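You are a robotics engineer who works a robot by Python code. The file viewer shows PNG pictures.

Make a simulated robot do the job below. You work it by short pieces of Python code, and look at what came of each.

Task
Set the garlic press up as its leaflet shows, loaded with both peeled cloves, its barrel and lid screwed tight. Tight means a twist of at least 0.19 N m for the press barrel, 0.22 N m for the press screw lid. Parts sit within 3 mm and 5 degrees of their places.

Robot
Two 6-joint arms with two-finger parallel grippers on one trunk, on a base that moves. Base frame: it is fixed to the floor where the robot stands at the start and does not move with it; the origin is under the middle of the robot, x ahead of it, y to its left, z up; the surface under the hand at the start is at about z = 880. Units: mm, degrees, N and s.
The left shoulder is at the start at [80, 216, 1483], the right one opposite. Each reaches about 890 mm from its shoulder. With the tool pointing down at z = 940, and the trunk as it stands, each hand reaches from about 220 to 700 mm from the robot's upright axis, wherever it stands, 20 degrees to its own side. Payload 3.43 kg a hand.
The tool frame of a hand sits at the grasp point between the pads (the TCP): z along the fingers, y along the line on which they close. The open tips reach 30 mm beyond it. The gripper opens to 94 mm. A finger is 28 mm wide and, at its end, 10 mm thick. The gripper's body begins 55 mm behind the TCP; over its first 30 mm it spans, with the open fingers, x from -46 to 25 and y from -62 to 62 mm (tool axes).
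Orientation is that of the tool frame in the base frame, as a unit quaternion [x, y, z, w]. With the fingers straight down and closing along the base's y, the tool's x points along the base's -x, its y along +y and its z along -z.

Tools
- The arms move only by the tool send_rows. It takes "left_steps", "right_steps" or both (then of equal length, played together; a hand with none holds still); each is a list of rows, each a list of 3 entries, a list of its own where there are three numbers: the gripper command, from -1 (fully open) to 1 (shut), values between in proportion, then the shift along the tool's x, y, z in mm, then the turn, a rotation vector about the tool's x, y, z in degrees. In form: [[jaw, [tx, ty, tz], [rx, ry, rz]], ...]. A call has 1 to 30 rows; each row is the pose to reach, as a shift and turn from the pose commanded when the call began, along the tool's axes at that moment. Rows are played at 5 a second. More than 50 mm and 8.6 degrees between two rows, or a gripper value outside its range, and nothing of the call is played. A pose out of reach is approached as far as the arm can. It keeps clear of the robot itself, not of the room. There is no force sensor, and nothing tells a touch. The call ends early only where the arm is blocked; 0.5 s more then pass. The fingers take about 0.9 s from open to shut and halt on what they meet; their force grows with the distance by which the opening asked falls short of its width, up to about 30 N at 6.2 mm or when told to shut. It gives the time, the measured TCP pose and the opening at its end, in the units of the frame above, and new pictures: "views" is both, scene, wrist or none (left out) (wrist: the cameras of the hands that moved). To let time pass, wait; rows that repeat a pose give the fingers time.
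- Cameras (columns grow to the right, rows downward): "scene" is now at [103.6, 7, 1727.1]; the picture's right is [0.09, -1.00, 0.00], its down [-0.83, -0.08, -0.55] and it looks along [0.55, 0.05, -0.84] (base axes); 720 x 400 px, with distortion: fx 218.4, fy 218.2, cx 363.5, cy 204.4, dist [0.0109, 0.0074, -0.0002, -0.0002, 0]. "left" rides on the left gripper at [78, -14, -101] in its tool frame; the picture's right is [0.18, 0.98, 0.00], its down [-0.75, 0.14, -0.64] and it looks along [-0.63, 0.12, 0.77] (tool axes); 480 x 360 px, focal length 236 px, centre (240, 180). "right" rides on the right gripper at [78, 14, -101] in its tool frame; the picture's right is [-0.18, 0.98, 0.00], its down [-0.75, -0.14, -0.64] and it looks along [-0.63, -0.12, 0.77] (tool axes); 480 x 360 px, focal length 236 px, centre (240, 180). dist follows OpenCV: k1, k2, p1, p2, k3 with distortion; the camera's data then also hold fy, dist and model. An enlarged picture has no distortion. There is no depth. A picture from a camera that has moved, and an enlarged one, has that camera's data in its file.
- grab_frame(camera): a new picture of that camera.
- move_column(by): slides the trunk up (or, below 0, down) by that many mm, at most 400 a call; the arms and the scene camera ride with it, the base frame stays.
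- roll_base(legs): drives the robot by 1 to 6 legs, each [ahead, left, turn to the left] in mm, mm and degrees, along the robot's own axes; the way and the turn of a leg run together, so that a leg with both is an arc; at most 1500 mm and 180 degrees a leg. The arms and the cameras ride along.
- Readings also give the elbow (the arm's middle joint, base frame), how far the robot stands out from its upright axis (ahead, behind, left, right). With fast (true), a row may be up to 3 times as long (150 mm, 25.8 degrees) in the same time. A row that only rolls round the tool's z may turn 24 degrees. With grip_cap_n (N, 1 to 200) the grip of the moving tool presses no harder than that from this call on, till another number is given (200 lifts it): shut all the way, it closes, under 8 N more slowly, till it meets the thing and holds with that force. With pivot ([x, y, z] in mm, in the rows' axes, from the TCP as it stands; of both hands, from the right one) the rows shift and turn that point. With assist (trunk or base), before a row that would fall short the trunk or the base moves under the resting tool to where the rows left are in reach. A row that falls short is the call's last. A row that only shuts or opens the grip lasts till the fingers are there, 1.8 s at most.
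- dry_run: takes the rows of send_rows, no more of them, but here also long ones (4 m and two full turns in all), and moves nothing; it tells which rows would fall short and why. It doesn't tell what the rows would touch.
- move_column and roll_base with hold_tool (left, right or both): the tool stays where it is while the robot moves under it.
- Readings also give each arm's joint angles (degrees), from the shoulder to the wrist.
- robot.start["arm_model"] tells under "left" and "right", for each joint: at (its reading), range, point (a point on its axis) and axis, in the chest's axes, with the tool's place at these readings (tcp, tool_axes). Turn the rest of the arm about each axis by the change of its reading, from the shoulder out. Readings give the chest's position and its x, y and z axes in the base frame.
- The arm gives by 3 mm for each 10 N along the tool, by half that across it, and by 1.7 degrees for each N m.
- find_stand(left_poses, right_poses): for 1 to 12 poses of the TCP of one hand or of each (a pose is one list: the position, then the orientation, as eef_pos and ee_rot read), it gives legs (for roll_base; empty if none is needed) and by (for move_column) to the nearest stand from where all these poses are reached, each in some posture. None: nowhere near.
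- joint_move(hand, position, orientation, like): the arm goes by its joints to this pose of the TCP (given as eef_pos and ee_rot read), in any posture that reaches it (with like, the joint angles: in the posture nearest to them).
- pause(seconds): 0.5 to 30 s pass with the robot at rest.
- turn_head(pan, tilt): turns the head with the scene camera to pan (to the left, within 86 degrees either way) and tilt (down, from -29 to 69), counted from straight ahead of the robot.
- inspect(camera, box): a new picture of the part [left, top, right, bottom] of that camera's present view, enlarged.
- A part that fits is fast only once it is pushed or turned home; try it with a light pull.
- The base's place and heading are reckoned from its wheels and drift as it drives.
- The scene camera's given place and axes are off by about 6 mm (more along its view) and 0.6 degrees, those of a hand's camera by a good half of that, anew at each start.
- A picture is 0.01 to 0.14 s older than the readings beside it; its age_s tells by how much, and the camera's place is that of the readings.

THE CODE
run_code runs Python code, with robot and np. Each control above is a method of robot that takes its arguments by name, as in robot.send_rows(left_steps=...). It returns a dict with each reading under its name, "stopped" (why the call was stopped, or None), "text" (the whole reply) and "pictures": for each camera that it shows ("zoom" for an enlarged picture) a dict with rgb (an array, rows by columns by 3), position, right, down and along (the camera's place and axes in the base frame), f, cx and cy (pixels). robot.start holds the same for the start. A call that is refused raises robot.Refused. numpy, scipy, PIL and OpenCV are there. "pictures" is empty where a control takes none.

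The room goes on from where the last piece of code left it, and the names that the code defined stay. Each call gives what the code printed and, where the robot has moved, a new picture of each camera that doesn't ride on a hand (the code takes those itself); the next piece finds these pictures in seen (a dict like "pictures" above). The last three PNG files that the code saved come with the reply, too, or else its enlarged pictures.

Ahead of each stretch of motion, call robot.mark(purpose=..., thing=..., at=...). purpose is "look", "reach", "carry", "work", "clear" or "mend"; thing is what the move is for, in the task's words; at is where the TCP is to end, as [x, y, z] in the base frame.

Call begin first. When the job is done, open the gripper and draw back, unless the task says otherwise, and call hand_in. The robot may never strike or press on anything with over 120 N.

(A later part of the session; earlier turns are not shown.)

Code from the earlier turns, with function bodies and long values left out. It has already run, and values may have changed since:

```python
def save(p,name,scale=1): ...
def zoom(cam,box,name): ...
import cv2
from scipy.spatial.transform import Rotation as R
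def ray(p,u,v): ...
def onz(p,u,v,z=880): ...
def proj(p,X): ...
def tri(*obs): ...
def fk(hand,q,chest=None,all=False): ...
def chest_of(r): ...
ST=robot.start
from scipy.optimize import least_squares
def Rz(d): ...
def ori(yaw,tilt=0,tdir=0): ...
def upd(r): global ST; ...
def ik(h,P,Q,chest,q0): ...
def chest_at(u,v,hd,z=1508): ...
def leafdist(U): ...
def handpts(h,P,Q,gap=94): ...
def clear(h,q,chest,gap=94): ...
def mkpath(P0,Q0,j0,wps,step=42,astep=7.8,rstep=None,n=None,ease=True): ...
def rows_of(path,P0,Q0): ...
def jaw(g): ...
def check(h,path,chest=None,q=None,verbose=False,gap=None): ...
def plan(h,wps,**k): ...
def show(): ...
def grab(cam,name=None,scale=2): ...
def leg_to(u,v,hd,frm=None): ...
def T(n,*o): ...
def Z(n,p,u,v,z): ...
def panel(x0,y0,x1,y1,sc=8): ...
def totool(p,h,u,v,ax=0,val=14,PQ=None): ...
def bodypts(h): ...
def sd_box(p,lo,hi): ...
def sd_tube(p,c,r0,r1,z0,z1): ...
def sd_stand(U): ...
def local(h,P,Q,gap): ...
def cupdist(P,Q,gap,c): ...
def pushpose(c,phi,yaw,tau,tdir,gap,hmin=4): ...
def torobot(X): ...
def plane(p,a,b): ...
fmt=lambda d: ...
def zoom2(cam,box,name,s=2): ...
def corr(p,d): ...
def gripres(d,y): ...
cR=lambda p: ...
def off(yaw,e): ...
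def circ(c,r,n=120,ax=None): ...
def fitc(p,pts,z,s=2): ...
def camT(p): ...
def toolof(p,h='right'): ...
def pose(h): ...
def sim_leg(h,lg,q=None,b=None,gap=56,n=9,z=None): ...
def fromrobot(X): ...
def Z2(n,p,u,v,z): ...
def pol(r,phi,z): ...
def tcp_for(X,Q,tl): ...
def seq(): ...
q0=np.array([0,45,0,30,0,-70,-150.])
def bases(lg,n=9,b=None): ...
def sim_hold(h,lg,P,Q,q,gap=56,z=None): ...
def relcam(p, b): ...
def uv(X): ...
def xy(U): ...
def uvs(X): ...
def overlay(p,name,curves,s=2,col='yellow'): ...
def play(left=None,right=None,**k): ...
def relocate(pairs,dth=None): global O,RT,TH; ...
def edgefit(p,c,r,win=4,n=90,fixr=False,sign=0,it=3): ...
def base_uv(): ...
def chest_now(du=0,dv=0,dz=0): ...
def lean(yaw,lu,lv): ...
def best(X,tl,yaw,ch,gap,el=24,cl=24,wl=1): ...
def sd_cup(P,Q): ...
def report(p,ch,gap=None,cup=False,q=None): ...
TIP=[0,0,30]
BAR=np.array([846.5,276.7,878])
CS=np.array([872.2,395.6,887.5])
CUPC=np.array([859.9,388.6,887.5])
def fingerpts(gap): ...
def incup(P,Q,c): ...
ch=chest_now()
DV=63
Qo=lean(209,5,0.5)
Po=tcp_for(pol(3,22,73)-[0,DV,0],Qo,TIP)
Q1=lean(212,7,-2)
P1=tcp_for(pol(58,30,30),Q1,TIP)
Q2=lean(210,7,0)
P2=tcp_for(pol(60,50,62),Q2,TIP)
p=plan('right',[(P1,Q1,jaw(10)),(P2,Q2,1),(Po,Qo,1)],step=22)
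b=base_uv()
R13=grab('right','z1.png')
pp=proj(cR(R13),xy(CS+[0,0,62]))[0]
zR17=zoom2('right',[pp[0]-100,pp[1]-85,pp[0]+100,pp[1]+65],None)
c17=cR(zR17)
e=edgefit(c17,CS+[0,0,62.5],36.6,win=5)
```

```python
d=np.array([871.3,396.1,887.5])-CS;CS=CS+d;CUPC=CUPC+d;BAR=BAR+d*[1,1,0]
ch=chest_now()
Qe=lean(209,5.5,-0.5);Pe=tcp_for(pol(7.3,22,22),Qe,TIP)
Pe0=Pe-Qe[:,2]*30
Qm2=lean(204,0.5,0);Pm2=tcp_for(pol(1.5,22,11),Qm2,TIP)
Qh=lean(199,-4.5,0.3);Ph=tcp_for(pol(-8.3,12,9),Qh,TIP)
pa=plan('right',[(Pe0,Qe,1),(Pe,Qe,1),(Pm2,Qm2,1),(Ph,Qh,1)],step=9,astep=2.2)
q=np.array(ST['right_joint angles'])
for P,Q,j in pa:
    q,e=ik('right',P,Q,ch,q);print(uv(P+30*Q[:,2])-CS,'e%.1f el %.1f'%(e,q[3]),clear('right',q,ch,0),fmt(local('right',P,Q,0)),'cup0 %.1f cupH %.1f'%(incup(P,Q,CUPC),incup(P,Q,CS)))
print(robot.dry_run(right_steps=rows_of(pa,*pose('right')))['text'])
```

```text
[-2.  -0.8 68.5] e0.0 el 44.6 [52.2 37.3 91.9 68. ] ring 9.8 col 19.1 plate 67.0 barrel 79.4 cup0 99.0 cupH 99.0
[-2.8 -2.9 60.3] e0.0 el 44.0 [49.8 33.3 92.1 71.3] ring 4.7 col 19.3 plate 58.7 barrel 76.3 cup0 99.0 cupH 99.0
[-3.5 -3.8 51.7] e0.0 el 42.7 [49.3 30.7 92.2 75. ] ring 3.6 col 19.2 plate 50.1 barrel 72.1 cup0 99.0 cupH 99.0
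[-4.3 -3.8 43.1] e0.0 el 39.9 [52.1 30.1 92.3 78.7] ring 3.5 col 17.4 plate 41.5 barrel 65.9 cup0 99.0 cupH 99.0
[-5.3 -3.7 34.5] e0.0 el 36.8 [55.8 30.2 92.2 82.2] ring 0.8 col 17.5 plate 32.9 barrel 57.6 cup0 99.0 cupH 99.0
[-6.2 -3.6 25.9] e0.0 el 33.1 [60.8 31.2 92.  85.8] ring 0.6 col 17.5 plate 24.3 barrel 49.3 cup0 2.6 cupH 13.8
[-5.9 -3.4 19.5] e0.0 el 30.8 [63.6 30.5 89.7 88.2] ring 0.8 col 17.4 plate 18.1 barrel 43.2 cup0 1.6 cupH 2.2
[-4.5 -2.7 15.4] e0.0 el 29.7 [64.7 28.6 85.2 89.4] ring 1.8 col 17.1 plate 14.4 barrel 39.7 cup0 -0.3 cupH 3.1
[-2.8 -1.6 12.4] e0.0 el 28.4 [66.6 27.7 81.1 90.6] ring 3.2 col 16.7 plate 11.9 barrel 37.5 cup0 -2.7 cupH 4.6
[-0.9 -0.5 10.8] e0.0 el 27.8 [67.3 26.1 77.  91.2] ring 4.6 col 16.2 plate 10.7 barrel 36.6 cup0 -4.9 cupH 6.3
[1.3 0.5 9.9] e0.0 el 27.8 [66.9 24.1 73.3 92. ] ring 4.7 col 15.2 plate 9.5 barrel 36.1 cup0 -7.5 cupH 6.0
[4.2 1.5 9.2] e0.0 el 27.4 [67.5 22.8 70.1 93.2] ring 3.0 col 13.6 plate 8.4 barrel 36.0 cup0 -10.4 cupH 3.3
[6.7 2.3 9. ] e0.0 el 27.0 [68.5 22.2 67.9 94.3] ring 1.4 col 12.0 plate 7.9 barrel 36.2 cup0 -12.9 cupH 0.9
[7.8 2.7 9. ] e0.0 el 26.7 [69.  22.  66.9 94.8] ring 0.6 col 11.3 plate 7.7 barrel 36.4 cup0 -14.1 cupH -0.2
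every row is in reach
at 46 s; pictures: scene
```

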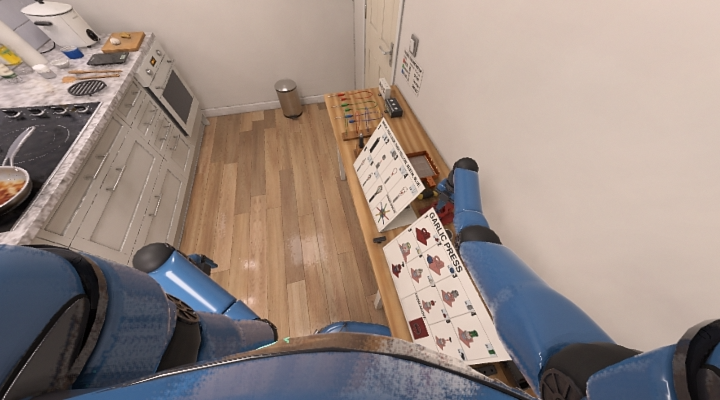

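```python
Qe=lean(209,6,2);Pe=tcp_for(pol(6.9,22,22),Qe,TIP)
Pe0=Pe-Qe[:,2]*30
Qm2=lean(204,0.5,0.3);Pm2=tcp_for(pol(1.5,22,11),Qm2,TIP)
Qh=lean(199,-5.7,-0.8);Ph=tcp_for(pol(-8.4,12,9),Qh,TIP)
pa=plan('right',[(Pe0,Qe,1),(Pe,Qe,1),(Pm2,Qm2,1),(Ph,Qh,1)],step=10,astep=2.6)
Qx=lean(203,1,0.5);Px=tcp_for(pol(0,22,30),Qx,TIP)
Qy=lean(209,4,1);Py=tcp_for(pol(0,22,74),Qy,TIP)
pb=[(Ph,Qh,1)]+mkpath(Ph,Qh,1,[(tcp_for(pol(-3,12,14),lean(200,-2,0),TIP),lean(200,-2,0),1),(Px,Qx,1),(Py,Qy,1)],step=22,astep=3.5)
q=np.array(ST['right_joint angles']);ok=True
for P,Q,j in pa+pb:
    q,e=ik('right',P,Q,ch,q);c=clear('right',q,ch,0);lc=local('right',P,Q,0);print(uv(P+30*Q[:,2])-CS,'e%.1f el %.1f'%(e,q[3]),c[1].round(1),'ring %.1f'%lc['ring'],'cup0 %.1f cupH %.1f'%(incup(P,Q,CUPC),incup(P,Q,CS)))
    ok&=e<1 and c.min()>12 and lc['ring']>1 and q[3]>19
print(ok)
if ok:
    robot.mark(purpose='work',thing='blue cup',at=[float(x) for x in Ph])
    play(right=pa)
    R14=grab('right','z1.png')
```

```text
[-1.8 -0.2 67.8] e0.0 el 42.7 40.1 ring 9.8 cup0 99.0 cupH 99.0
[-2.4 -1.5 58.4] e0.0 el 38.6 41.7 ring 6.1 cup0 99.0 cupH 99.0
[-3.1 -2.5 48.9] e0.0 el 34.1 43.9 ring 5.0 cup0 99.0 cupH 99.0
[-4.1 -2.9 39.4] e0.0 el 30.1 44.9 ring 4.2 cup0 99.0 cupH 99.0
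[-5.3 -3.2 30. ] e0.0 el 24.7 48.3 ring 2.3 cup0 99.0 cupH 99.0
[-5.9 -3.3 21.1] e0.0 el 16.4 55.6 ring 2.2 cup0 1.7 cupH 2.6
[-4.6 -2.6 16.4] e0.0 el 21.1 43.9 ring 2.8 cup0 -0.2 cupH 3.3
[-3.  -1.6 12.8] e0.0 el 23.9 35.5 ring 3.7 cup0 -2.5 cupH 4.5
[-1.1 -0.6 10.9] e0.0 el 26.8 27.8 ring 4.6 cup0 -4.7 cupH 6.1
[1.2 0.3 9.9] e0.0 el 29.2 21.3 ring 5.0 cup0 -7.2 cupH 6.1
[4.1 1.4 9.2] e0.0 el 30.8 16.3 ring 3.7 cup0 -10.2 cupH 3.4
[6.7 2.3 9. ] e0.0 el 31.8 13.0 ring 2.3 cup0 -12.9 cupH 1.0
[7.9 2.7 9. ] e0.0 el 32.2 11.7 ring 1.6 cup0 -14.1 cupH -0.2
[7.9 2.7 9. ] e0.0 el 32.2 11.7 ring 1.6 cup0 -14.1 cupH -0.2
[ 5.3  1.8 10.4] e0.0 el 31.3 15.9 ring 2.9 cup0 -11.4 cupH 2.5
[ 1.9  0.6 17.2] e0.0 el 31.5 22.8 ring 4.2 cup0 -7.3 cupH 6.3
[-0.1 -0.  31.1] e0.0 el 35.1 27.0 ring 4.9 cup0 99.0 cupH 99.0
[-0.5 -0.1 50.1] e0.0 el 40.4 30.7 ring 8.1 cup0 99.0 cupH 99.0
[-0.3 -0.1 66.7] e0.0 el 44.1 35.4 ring 9.4 cup0 99.0 cupH 99.0
[ 0.  0. 74.] e0.0 el 45.5 37.8 ring 13.5 cup0 99.0 cupH 99.0
False
at 46 s; pictures: none, as the robot has not moved
```

```python
Qe=lean(207,6,1.1);Pe=tcp_for(pol(6.8,21,22),Qe,TIP)
Pe0=Pe-Qe[:,2]*30
Qm2=lean(201,0.5,0.4);Pm2=tcp_for(pol(1.5,22,11),Qm2,TIP)
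Qh=lean(192,-5.5,0.1);Ph=tcp_for(pol(-8.4,5,9),Qh,TIP)
pa=plan('right',[(Pe0,Qe,1),(Pe,Qe,1),(Pm2,Qm2,1),(Ph,Qh,1)],step=10,astep=3.2)
q=np.array(ST['right_joint angles']);ok=True
for P,Q,j in pa:
    q,e=ik('right',P,Q,ch,q);c=clear('right',q,ch,0);lc=local('right',P,Q,0);print(uv(P+30*Q[:,2])-CS,'e%.1f el %.1f'%(e,q[3]),c[1].round(1),'ring %.1f'%lc['ring'],'cup0 %.1f cupH %.1f'%(incup(P,Q,CUPC),incup(P,Q,CS)))
    ok&=e<1 and c.min()>14 and lc['ring']>1 and q[3]>19
print(ok)
if ok:
    robot.mark(purpose='work',thing='blue cup',at=[float(x) for x in Ph])
    play(right=pa)
    R14=grab('right','z1.png')
    pp=proj(cR(R14),xy(CS+[0,0,45]))[0]
    zR18=zoom2('right',[pp[0]-130,pp[1]-130,pp[0]+130,pp[1]+65],None);c18=cR(zR18)
    e=edgefit(c18,CS+[0,0,62.5],36.6,win=3);print(e)
    overlay(c18,'z2.png',[circ(e[:3],e[3]),circ(e[:3]-[0,0,37.5],27.8),circ(e[:3]-[0,0,62.5],25.2)])
```

```text
[-1.9 -0.3 67.9] e0.0 el 43.3 39.2 ring 9.7 cup0 99.0 cupH 99.0
[-2.5 -1.9 58.6] e0.0 el 40.3 39.0 ring 5.7 cup0 99.0 cupH 99.0
[-3.  -2.8 49.2] e0.0 el 36.8 39.7 ring 4.7 cup0 99.0 cupH 99.0
[-4.  -3.  39.7] e0.0 el 33.2 40.0 ring 4.0 cup0 99.0 cupH 99.0
[-5.3 -3.2 30.3] e0.0 el 28.7 41.9 ring 2.0 cup0 99.0 cupH 99.0
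[-5.9 -3.2 21.3] e0.0 el 23.1 45.8 ring 1.8 cup0 1.5 cupH 2.6
[-4.4 -2.4 16. ] e0.0 el 24.2 38.7 ring 2.7 cup0 -0.7 cupH 3.4
[-2.5 -1.3 12.1] e0.0 el 25.0 32.9 ring 3.9 cup0 -3.3 cupH 4.9
[-0.5 -0.4 10.6] e0.0 el 26.8 27.0 ring 4.8 cup0 -5.6 cupH 6.6
[1.8 0.4 9.7] e0.0 el 28.2 22.5 ring 4.7 cup0 -8.1 cupH 5.6
[4.6 1.1 9.2] e0.0 el 29.1 19.0 ring 3.3 cup0 -10.8 cupH 3.1
[7.1 1.6 9. ] e0.0 el 29.6 16.7 ring 2.0 cup0 -13.2 cupH 0.9
[8.2 1.7 9. ] e0.0 el 29.8 15.9 ring 1.4 cup0 -14.3 cupH -0.2
True
right at [877.  396.6 926.4] err [ 0.4 -1.3  0.1] rot err [0.3 0.  0.1] gap 0.0 q [5.2, 42.2, 0.0, 30.3, -5.2, -70.1, -125.8] chest z 1506.5
[874.  397.4 950.   36.3   0.1  45. ]
at 49 s; pictures: scene, z1.png, z2.png
```

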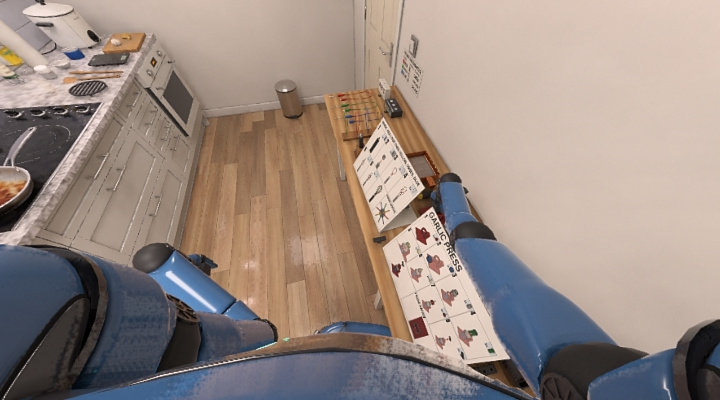

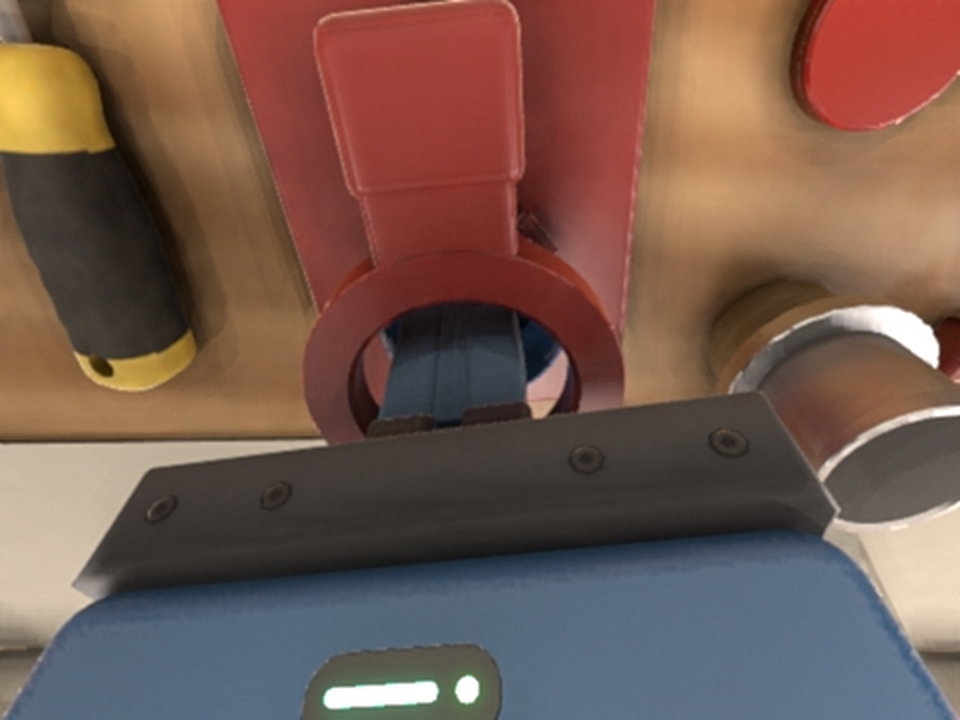

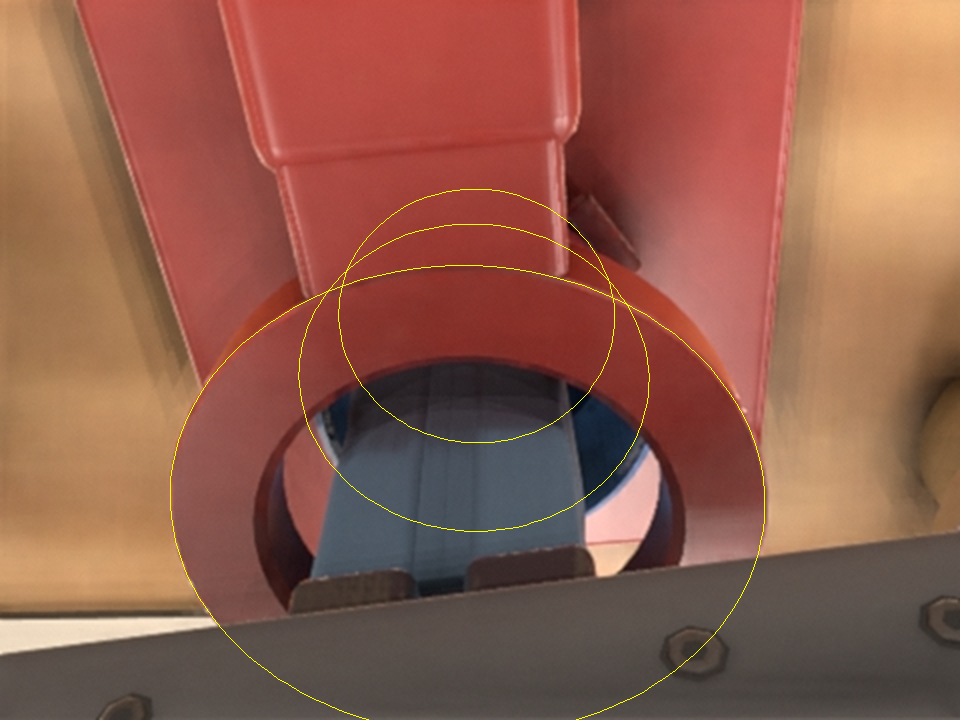

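```python
def fitr(p,pts,z,r,c0,s=2):
    X=np.array([uv(onz(p,u/s,v/s,z))[:2] for u,v in pts]);f=lambda c:np.linalg.norm(X-c,axis=1)-r
    k=least_squares(f,np.array(c0[:2],float));return np.r_[k.x,z,r,np.abs(k.fun).max()]
zR19=zoom2('right',[175,140,305,237],'z1.png');c19=cR(zR19)
for z in(950,949,948):
    e=edgefit(c18,[874,397,z],36.6,win=3);print(e,fitr(c18,[(316,418),(326,445),(338,465),(650,452),(622,487),(590,514)],z-37.5,27.9,CS))
P_,Q_=pose('right');print('tip',uv(P_+30*Q_[:,2]))
```

```text
[874.  397.4 950.   36.3   0.1  48. ] [871.7 395.1 912.5  27.9   0.3]
[873.2 397.4 949.   36.7   0.2  44. ] [870.7 395.1 911.5  27.9   0.5]
[872.3 397.4 948.   37.2   0.1  40. ] [869.6 395.2 910.5  27.9   0.7]
tip [879.9 396.7 896.6]
at 49 s; pictures: z1.png
```

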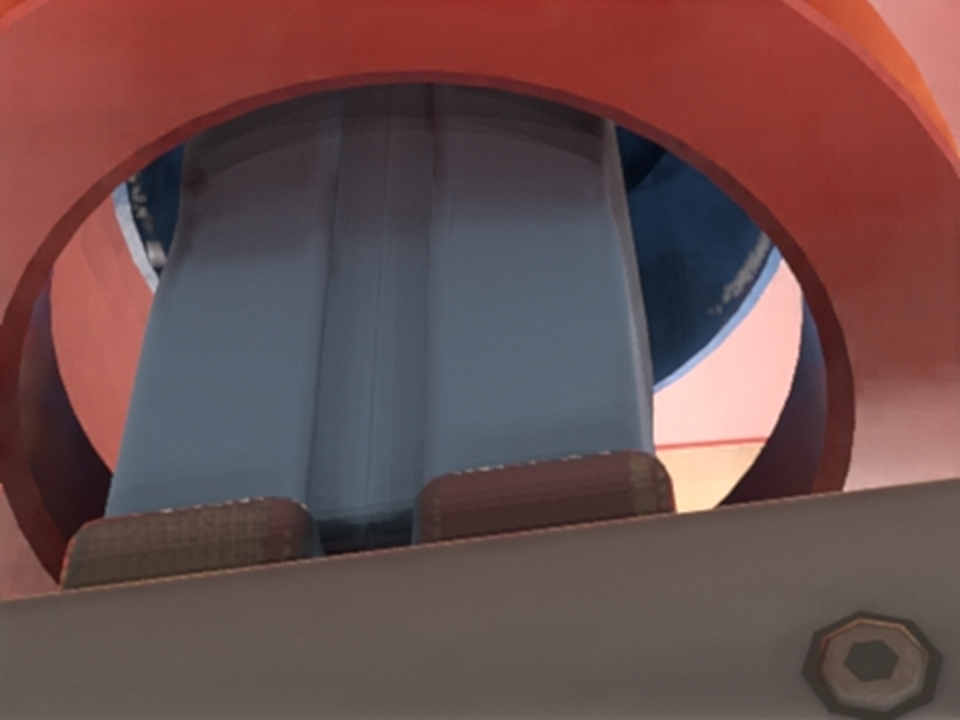

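```python
d=np.array([873.2,397.4,886.8])-CS;CS=CS+d;BAR=BAR+d*[1,1,0]
ch=chest_now()
Qh=lean(195,-6.3,-0.5);Ph=tcp_for(CS+[9.2,2.8,9],Qh,TIP)
pa=plan('right',[(Ph,Qh,1)],n=2,ease=False)
for P,Q,j in pa:
    q,e=ik('right',P,Q,ch,q);c=clear('right',q,ch,0);lc=local('right',P,Q,0);print(uv(P+30*Q[:,2])-CS,'e%.1f el %.1f'%(e,q[3]),c,fmt(lc))
if c.min()>12 and lc['ring']>0:
    play(right=pa)
    zR18=zoom2('right',[pp[0]-130,pp[1]-130,pp[0]+130,pp[1]+65],None);c18=cR(zR18)
    e=edgefit(c18,CS+[0,0,62.2],36.6,win=3);print(e)
    zR19=zoom2('right',[175,140,305,237],None);c19=cR(zR19)
    overlay(c19,'z2.png',[circ(e[:3]-[0,0,37.5],27.9)])
```

```text
[7.9 1.1 9.4] e0.0 el 29.4 [61.9 16.1 63.4 97.8] ring 2.5 col 13.5 plate 7.8 barrel 34.6
[9.2 2.8 9. ] e0.0 el 28.1 [64.6 17.5 63.1 97.4] ring 0.7 col 12.0 plate 7.3 barrel 34.5
right at [878.9 399.2 926.2] err [-0.3 -0.7  0.6] rot err [-0.3  0.  -0.2] gap 0.0 q [5.0, 43.9, 0.0, 26.8, -6.2, -68.0, -127.9] chest z 1506.5
[872.7 397.  949.   36.9   0.2  40. ]
at 50 s; pictures: scene, z2.png
```

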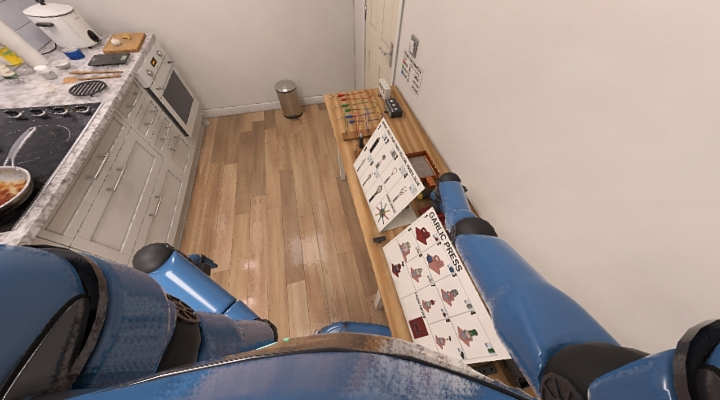

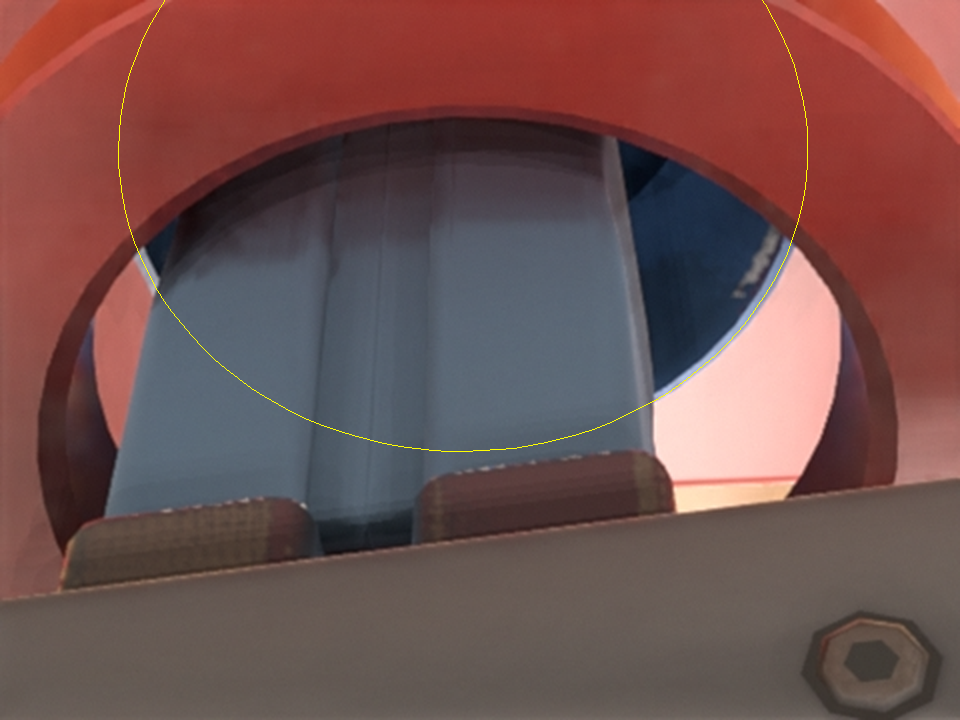

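```python
CS=np.array([872.7,397.,886.7]);BAR=np.array([847.5,277.7,877.5])
ch=chest_now();DV=-147
Q1=lean(197,-2,0);Q2=lean(203,1,0.5);Q3=lean(212,1.5,0);Q4=ori(229)
end=np.array([BAR[0],BAR[1]-DV,1012])
p=plan('right',[(tcp_for(pol(-3,12,14),Q1,TIP),Q1,1),(tcp_for(pol(0,22,32),Q2,TIP),Q2,1),(tcp_for(pol(0,22,72),Q3,TIP),Q3,1),(xy(end),Q4,jaw(72))],step=22,astep=5)
q=np.array(ST['right_joint angles']);ok=True
for P,Q,j in p:
    q,e=ik('right',P,Q,ch,q);c=clear('right',q,ch,(1-j)*47);lc=local('right',P,Q,(1-j)*47);print(uv(P+30*Q[:,2])-CS,'e%.1f el %.1f j7 %.0f'%(e,q[3],q[6]),c,'ring %.1f'%lc['ring'],'cupH %.1f'%incup(P,Q,CS),round((1-j)*47))
    ok&=e<1 and c.min()>14 and lc['ring']>1
if ok:
    robot.mark(purpose='reach',thing='press barrel',at=[float(x) for x in xy(BAR+[0,0,80])])
    play(right=p)
    R15=grab('right','z1.png');pp=proj(cR(R15),xy(CS+[0,0,45]))[0]
    zR20=zoom2('right',[pp[0]-70,pp[1]-55,pp[0]+70,pp[1]+50],None);c20=cR(zR20)
    e=edgefit(c20,CS+[0,0,62.4],36.7,win=3);print(e)
    overlay(c20,'z2.png',[circ(e[:3],e[3]),circ(e[:3]-[0,0,37.5],27.9)])
```

```text
[ 5.1  1.5 11.5] e0.0 el 26.7 j7 -131 [69.6 23.5 68.  95.6] ring 2.9 cupH 2.8 0
[ 1.3  0.5 20.1] e0.0 el 28.6 j7 -136 [69.3 29.5 76.3 91.1] ring 4.4 cupH 7.1 0
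[-0.  -0.  36.5] e0.0 el 34.6 j7 -141 [62.1 30.7 81.8 82. ] ring 5.0 cupH 99.0 0
[ 0.  -0.  58.4] e0.0 el 43.0 j7 -146 [51.5 29.4 82.3 68.9] ring 8.5 cupH 99.0 0
[-0.2  0.2 75. ] e0.0 el 47.9 j7 -151 [47.1 30.9 82.  58.3] ring 13.9 cupH 99.0 6
[-4.1  4.6 84.8] e0.0 el 49.7 j7 -155 [47.4 32.  76.7 47.7] ring 22.2 cupH 99.0 27
[-12.2  13.6  92. ] e0.0 el 49.7 j7 -159 [51.2 33.9 66.9 35.2] ring 29.6 cupH 99.0 48
[-21.   23.1  95. ] e0.0 el 48.4 j7 -161 [56.6 36.2 57.2 24.6] ring 32.9 cupH 99.0 65
[-25.2  27.7  95.3] e0.0 el 47.4 j7 -162 [59.5 37.4 52.5 20.2] ring 33.2 cupH 99.0 72
right at [ 847.9  424.5 1011.1] err [ 0.4 -0.2 -0.9] rot err [-0.2 -0.2  0.2] gap 72.0 q [3.0, 41.6, 0.0, 47.4, -0.3, -89.1, -162.4] chest z 1506.5
[873.2 395.7 949.1  37.    0.1  59. ]
at 52 s; pictures: scene, z1.png, z2.png
```

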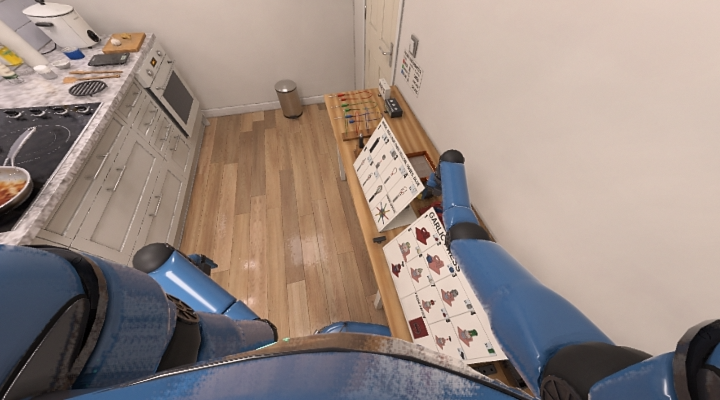

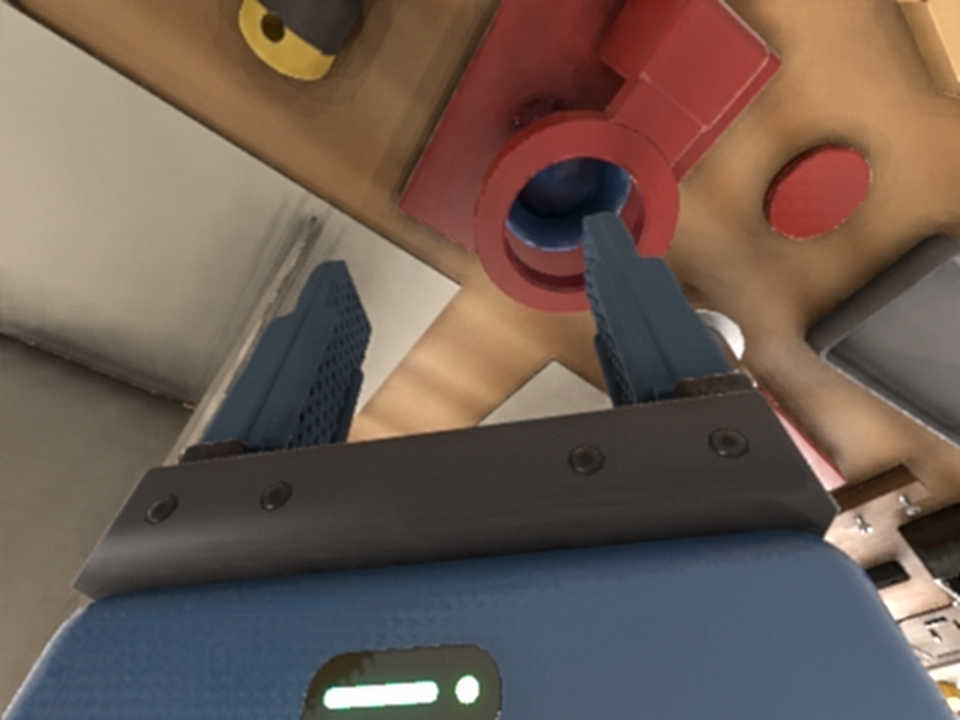

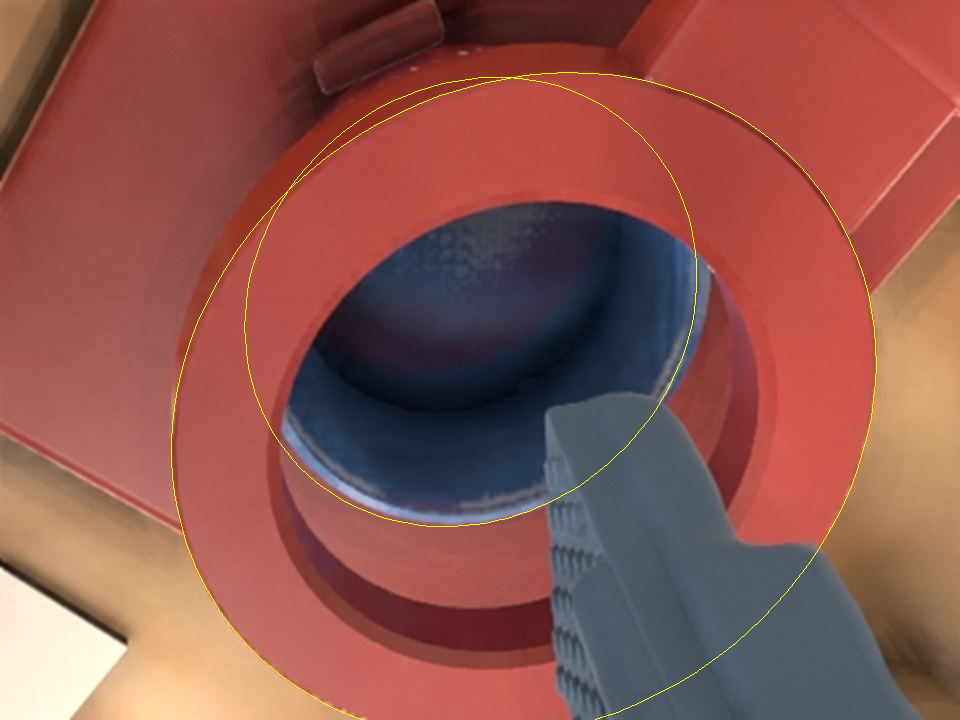

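```python
print(fitr(c20,[(283,440),(330,487),(400,518),(450,523),(540,508),(680,375),(705,320),(710,275)],911.6,27.9,CS),e)
b=base_uv();r=upd(robot.roll_base(legs=[leg_to(b[0],b[1]+DV,b[2])]));show()
R16=grab('right','z1.png');pp=proj(cR(R16),xy(BAR+[0,0,55]))[0]
zR21=zoom2('right',[pp[0]-70,pp[1]-55,pp[0]+70,pp[1]+50],None);c21=cR(zR21)
for z in(947,949,951): e=edgefit(c21,[BAR[0],BAR[1],z],24.5,win=3);print(e)
e=edgefit(c21,[BAR[0],BAR[1],949],24.5,win=3);f=edgefit(c21,[e[0],e[1],913],32.5,win=3);print(f)
overlay(c21,'z2.png',[circ(e[:3],e[3]),circ(f[:3],f[3])])
```

```text
[874.1 395.1 911.6  27.9   0.5] [873.2 395.7 949.1  37.    0.1  59. ]
left uv [ -15.1  153.6 1015.5] gap 94.0 q [61.0, 0.2, 0.0, 110.1, 0.2, -110.4, -130.8]
right uv [ 848.7  274.3 1012.3] gap 72.0 q [3.1, 41.5, 0.0, 47.5, -0.2, -89.1, -162.3]
t 54.0 base [ 384.6 -257.7   69.8] chest z 1507.1
[846.3 277.1 947.   23.2   0.4  44. ]
[847.  277.6 949.   22.9   0.3  46. ]
[847.7 276.2 951.   24.2   0.1  85. ]
[847.1 275.5 913.   32.5   0.2  57. ]
at 54 s; pictures: scene, z1.png, z2.png
```

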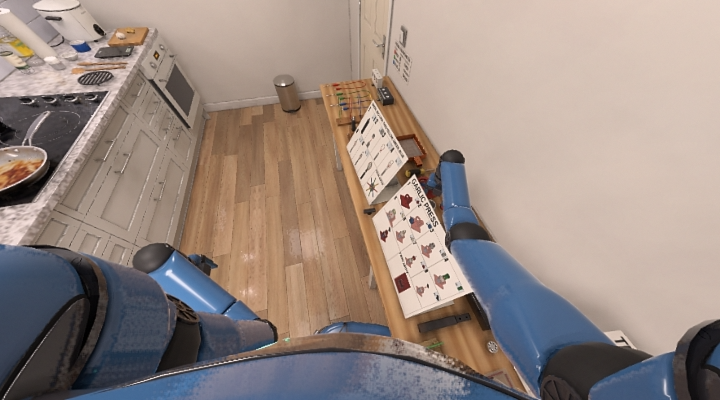

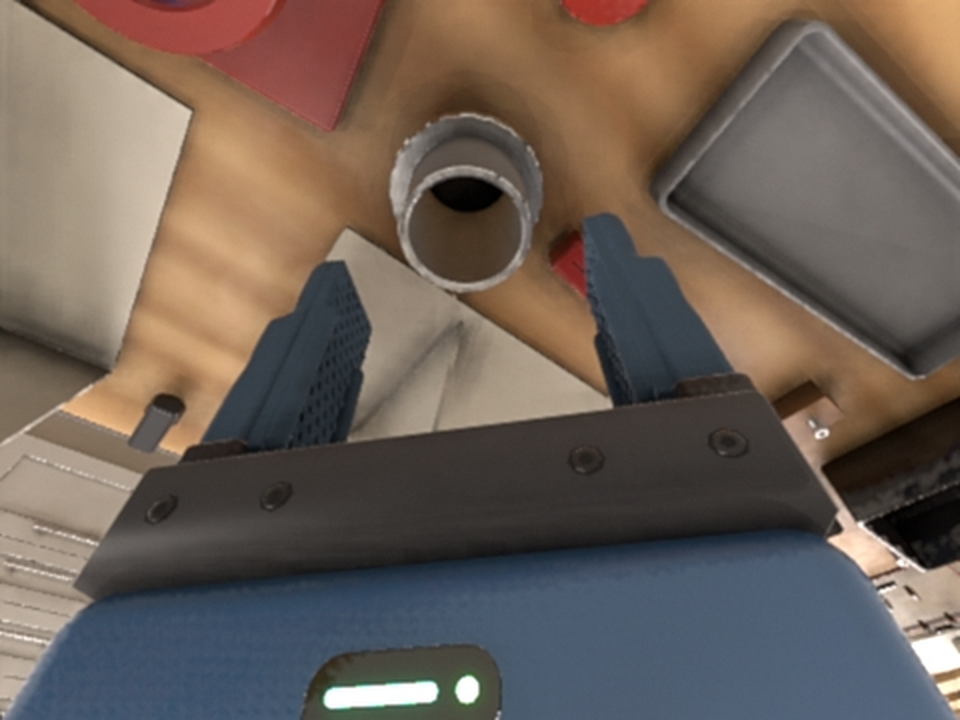

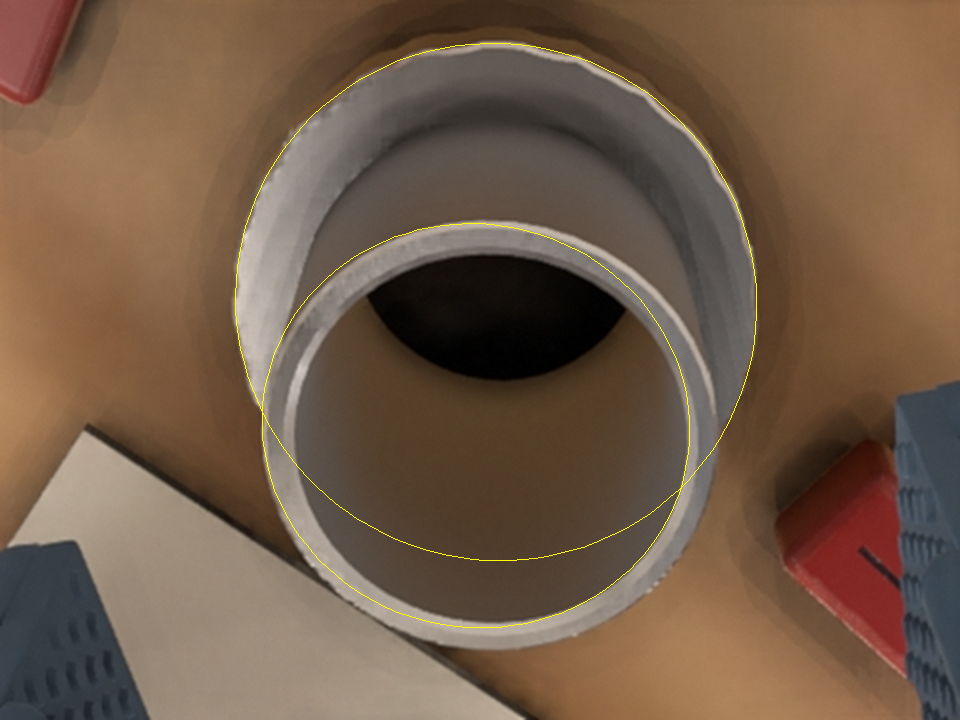

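```python
BAR=np.array([847.1,275.5,877.5]);ch=chest_now()
Qg=ori(229);Pg=xy([BAR[0],BAR[1],957.5])
p=plan('right',[(Pg,Qg,jaw(66))],step=24)+[(Pg,Qg,1)]
q=check('right',p,chest=ch,gap=66);print(clear('right',q,ch,66))
def safe(p,ch,gap=None,mc=14,mel=19,q=None,h='right'):
    q=np.array(ST[h+'_joint angles']) if q is None else q;w=np.full(4,1e9);el=1e9;ee=0;j=[]
    for P,Q,jw in p:
        q,e=ik(h,P,Q,ch,q);w=np.minimum(w,clear(h,q,ch,gap if gap is not None else (1-jw)*47));el=min(el,q[3]);ee=max(ee,e);j.append(q)
    j=np.array(j);ok=ee<1.5 and w.min()>mc and el>mel
    print('rows',len(p),'ok',ok,'err %.1f min elbow %.1f'%(ee,el),'clear',w,'j5 %.0f..%.0f j7 %.0f..%.0f j1 %.0f..%.0f'%(j[:,5].min(),j[:,5].max(),j[:,6].min(),j[:,6].max(),j[:,0].min(),j[:,0].max()));return ok
if safe(p,ch,66):
    play(right=p,grip_cap_n=15)
    PQb=pose('right');R17=grab('right','z1.png')
    zR22=zoom2('right',[150,90,330,225],'z2.png');c22=cR(zR22)
```

```text
right rows 5 ik err 0.0 clear(ua,fa,wr,hand) [61.8 33.9 60.1 33.2] q_end [   3.    47.1    0.    26.6   -0.   -73.8 -162.4]
[85.5 34.9 60.1 54.4]
rows 5 ok True err 0.0 min elbow 26.6 clear [61.8 33.9 60.1 33.2] j5 -87..-74 j7 -162..-162 j1 3..3
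right at [847.4 276.4 956.7] err [ 0.3  0.9 -0.8] rot err [ 0.  -0.1 -0.2] gap 49.1 q [3.0, 46.9, 0.0, 27.1, -0.2, -74.0, -162.2] chest z 1505.9
at 56 s; pictures: scene, z1.png, z2.png
```

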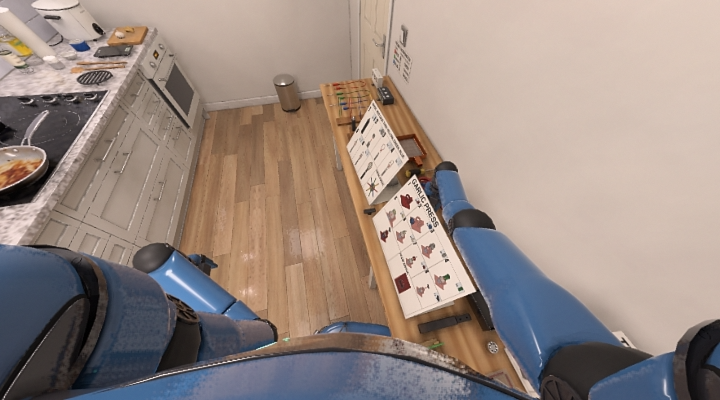

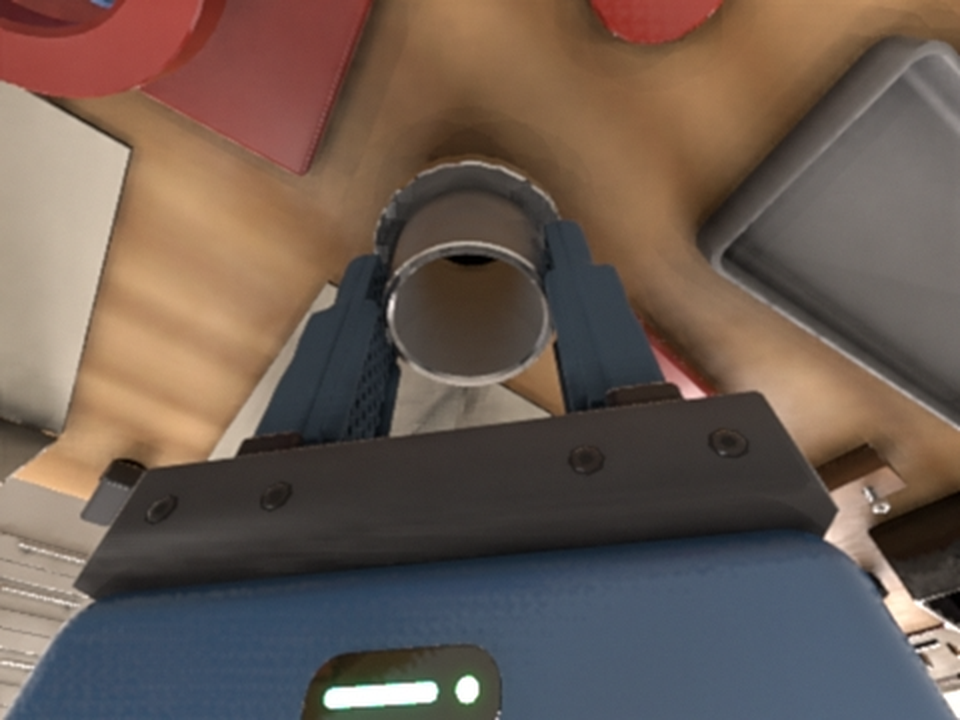

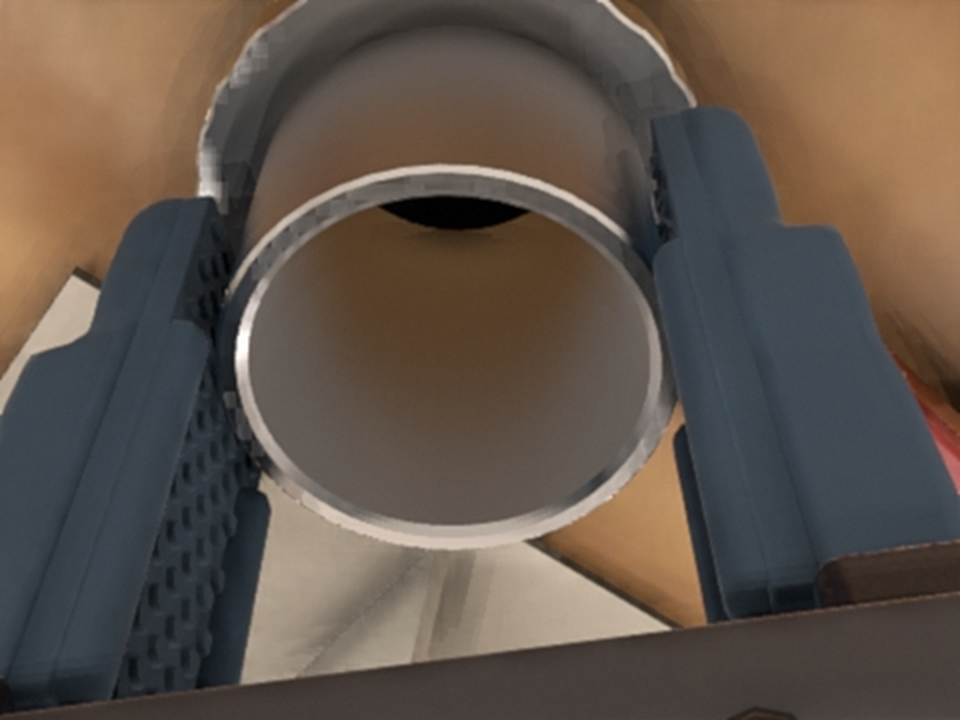

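```python
bp=[(222,345),(245,252),(330,185),(440,164),(560,188),(640,255),(677,370),(630,480),(540,537),(450,549),(350,530),(270,470)]
for z in(947,948,949,950):
    f=fitc(c22,bp,z);print(f,PQb[1].T@(xy(f[:3])-PQb[0]))
DV=128
p=plan('right',[(xy([850,275,990]),Qg,1),(xy([872.7,396.5-DV,1050]),Qg,1)],step=32)
if safe(p,chest_now(),50):
    robot.mark(purpose='carry',thing='press barrel',at=[float(x) for x in xy([872.7,396.5,1003])])
    play(right=p)
    b=base_uv();r=upd(robot.roll_base(legs=[leg_to(b[0],b[1]+DV,b[2])]));show()
    R18=grab('right','z1.png');pp=proj(cR(R18),xy(CS+[0,0,62]))[0]
    zR23=zoom2('right',[pp[0]-100,pp[1]-55,pp[0]+100,pp[1]+95],None);c23=cR(zR23)
    e=edgefit(c23,CS+[0,0,62.4],36.8,win=4);print(e)
    overlay(c23,'z2.png',[circ(e[:3],e[3])])
```

```text
[845.4 275.2 947.   24.8   0.7] [-2.2 -0.8  9.7]
[846.  275.7 948.   24.6   0.7] [-1.5 -0.6  8.7]
[846.5 276.1 949.   24.3   0.7] [-0.8 -0.5  7.7]
[847.1 276.5 950.   24.1   0.7] [-0.1 -0.3  6.7]
rows 5 ok True err 0.0 min elbow 35.0 clear [57.7 32.5 60.8 37. ] j5 -96..-79 j7 -165..-162 j1 3..6
right at [ 875.3  268.6 1050.9] err [2.6 0.1 0.9] rot err [-0.  -0.1  0.2] gap 48.7 q [5.7, 41.6, 0.0, 54.3, -0.1, -95.9, -165.5] chest z 1505.9
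left uv [ -15.5  280.6 1016.5] gap 94.0 q [61.0, 0.2, 0.0, 110.1, 0.2, -110.5, -130.8]
right uv [ 873.2  394.3 1052. ] gap 48.7 q [5.7, 41.9, 0.0, 53.7, -0.1, -95.8, -165.4]
t 59.5 base [ 387.  -133.3   69.6] chest z 1508.0
[872.4 395.2 949.1  35.8   0.2  39. ]
at 59 s; pictures: scene, z1.png, z2.png
```

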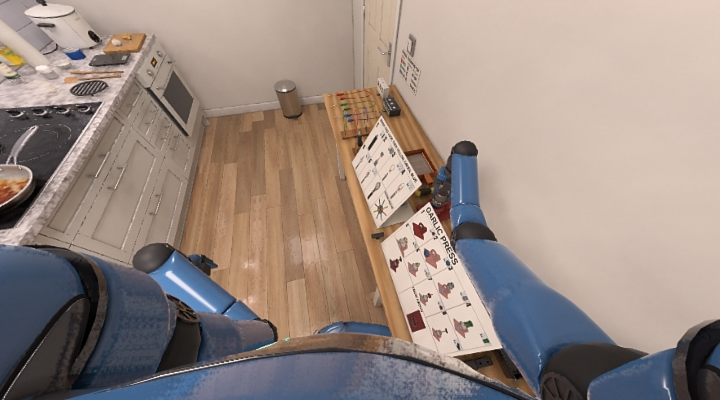

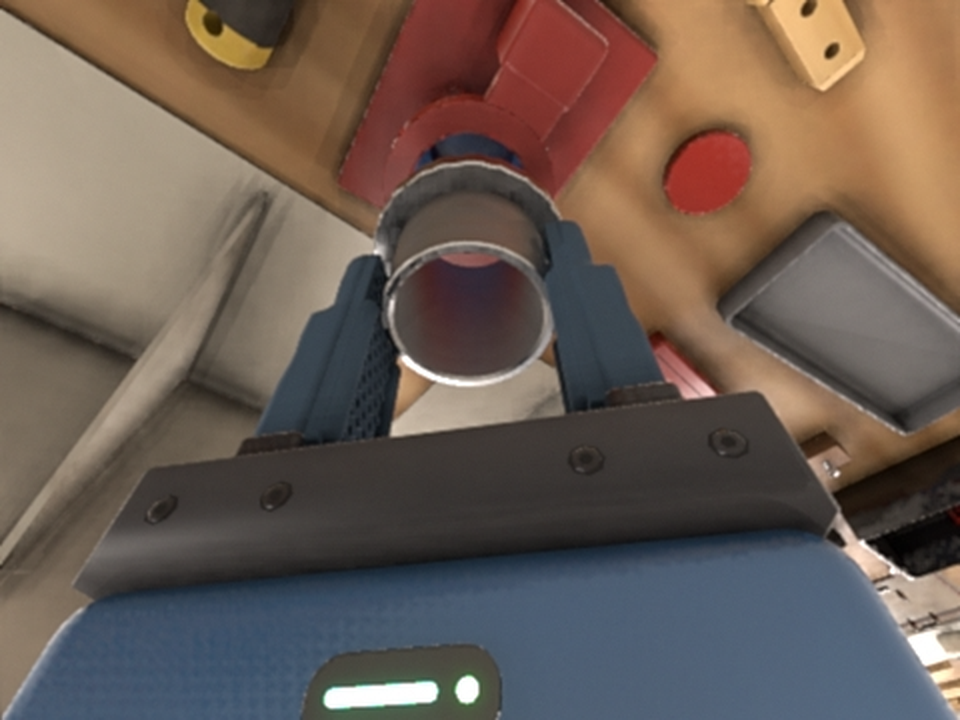

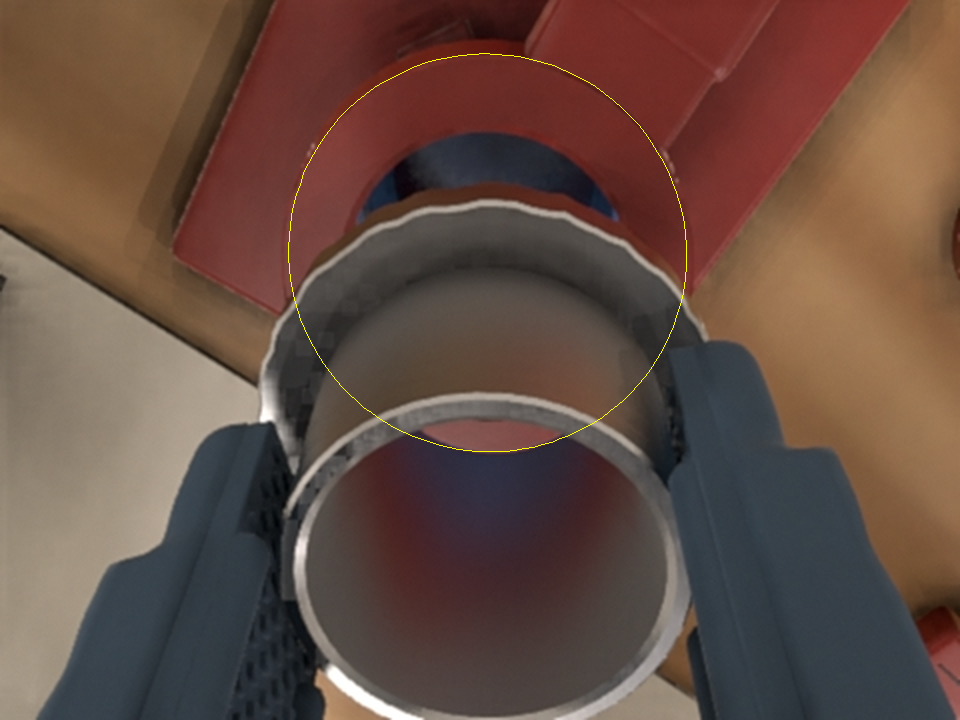

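```python
def enh(p,name,curves=(),s=2,ch=0):
    g=cv2.createCLAHE(5,(4,4)).apply(cv2.cvtColor(p['rgb'],cv2.COLOR_RGB2LAB)[...,0]);lab=cv2.cvtColor(p['rgb'],cv2.COLOR_RGB2LAB);lab[...,0]=g
    q=dict(p);q['rgb']=cv2.cvtColor(lab,cv2.COLOR_LAB2RGB);overlay(q,name,curves,s)
zR24=zoom2('right',[180,20,300,110],None);c24=cR(zR24);enh(c24,'z1.png')
zR25=zoom2('right',[175,70,295,200],None);c25=cR(zR25);enh(c25,'z2.png')
PQ=pose('right')
for z in(-1,0,1):
    X=uv(PQ[0]+PQ[1]@np.array([-1,-.5,8.3+z]));e=edgefit(c25,X,24.5,win=1.5,it=2);print(e,PQ[1].T@(xy(e[:3])-PQ[0]))
print(R.from_matrix(PQ[1]@Qg.T).as_rotvec(degrees=True),R.from_matrix(PQb[1]@Qg.T).as_rotvec(degrees=True))
```

```text
[ 872.3  394.2 1044.7   24.4    0.1   69. ] [-0.6 -0.6  7.3]
[ 871.8  393.7 1043.7   24.6    0.1   71. ] [-1.3 -0.7  8.3]
[ 872.1  394.1 1042.7   23.8    0.2   61. ] [-0.9 -0.7  9.3]
[-0.1  0.1  0.4] [ 0.  -0.1 -0.2]
at 59 s; pictures: z1.png, z2.png
```

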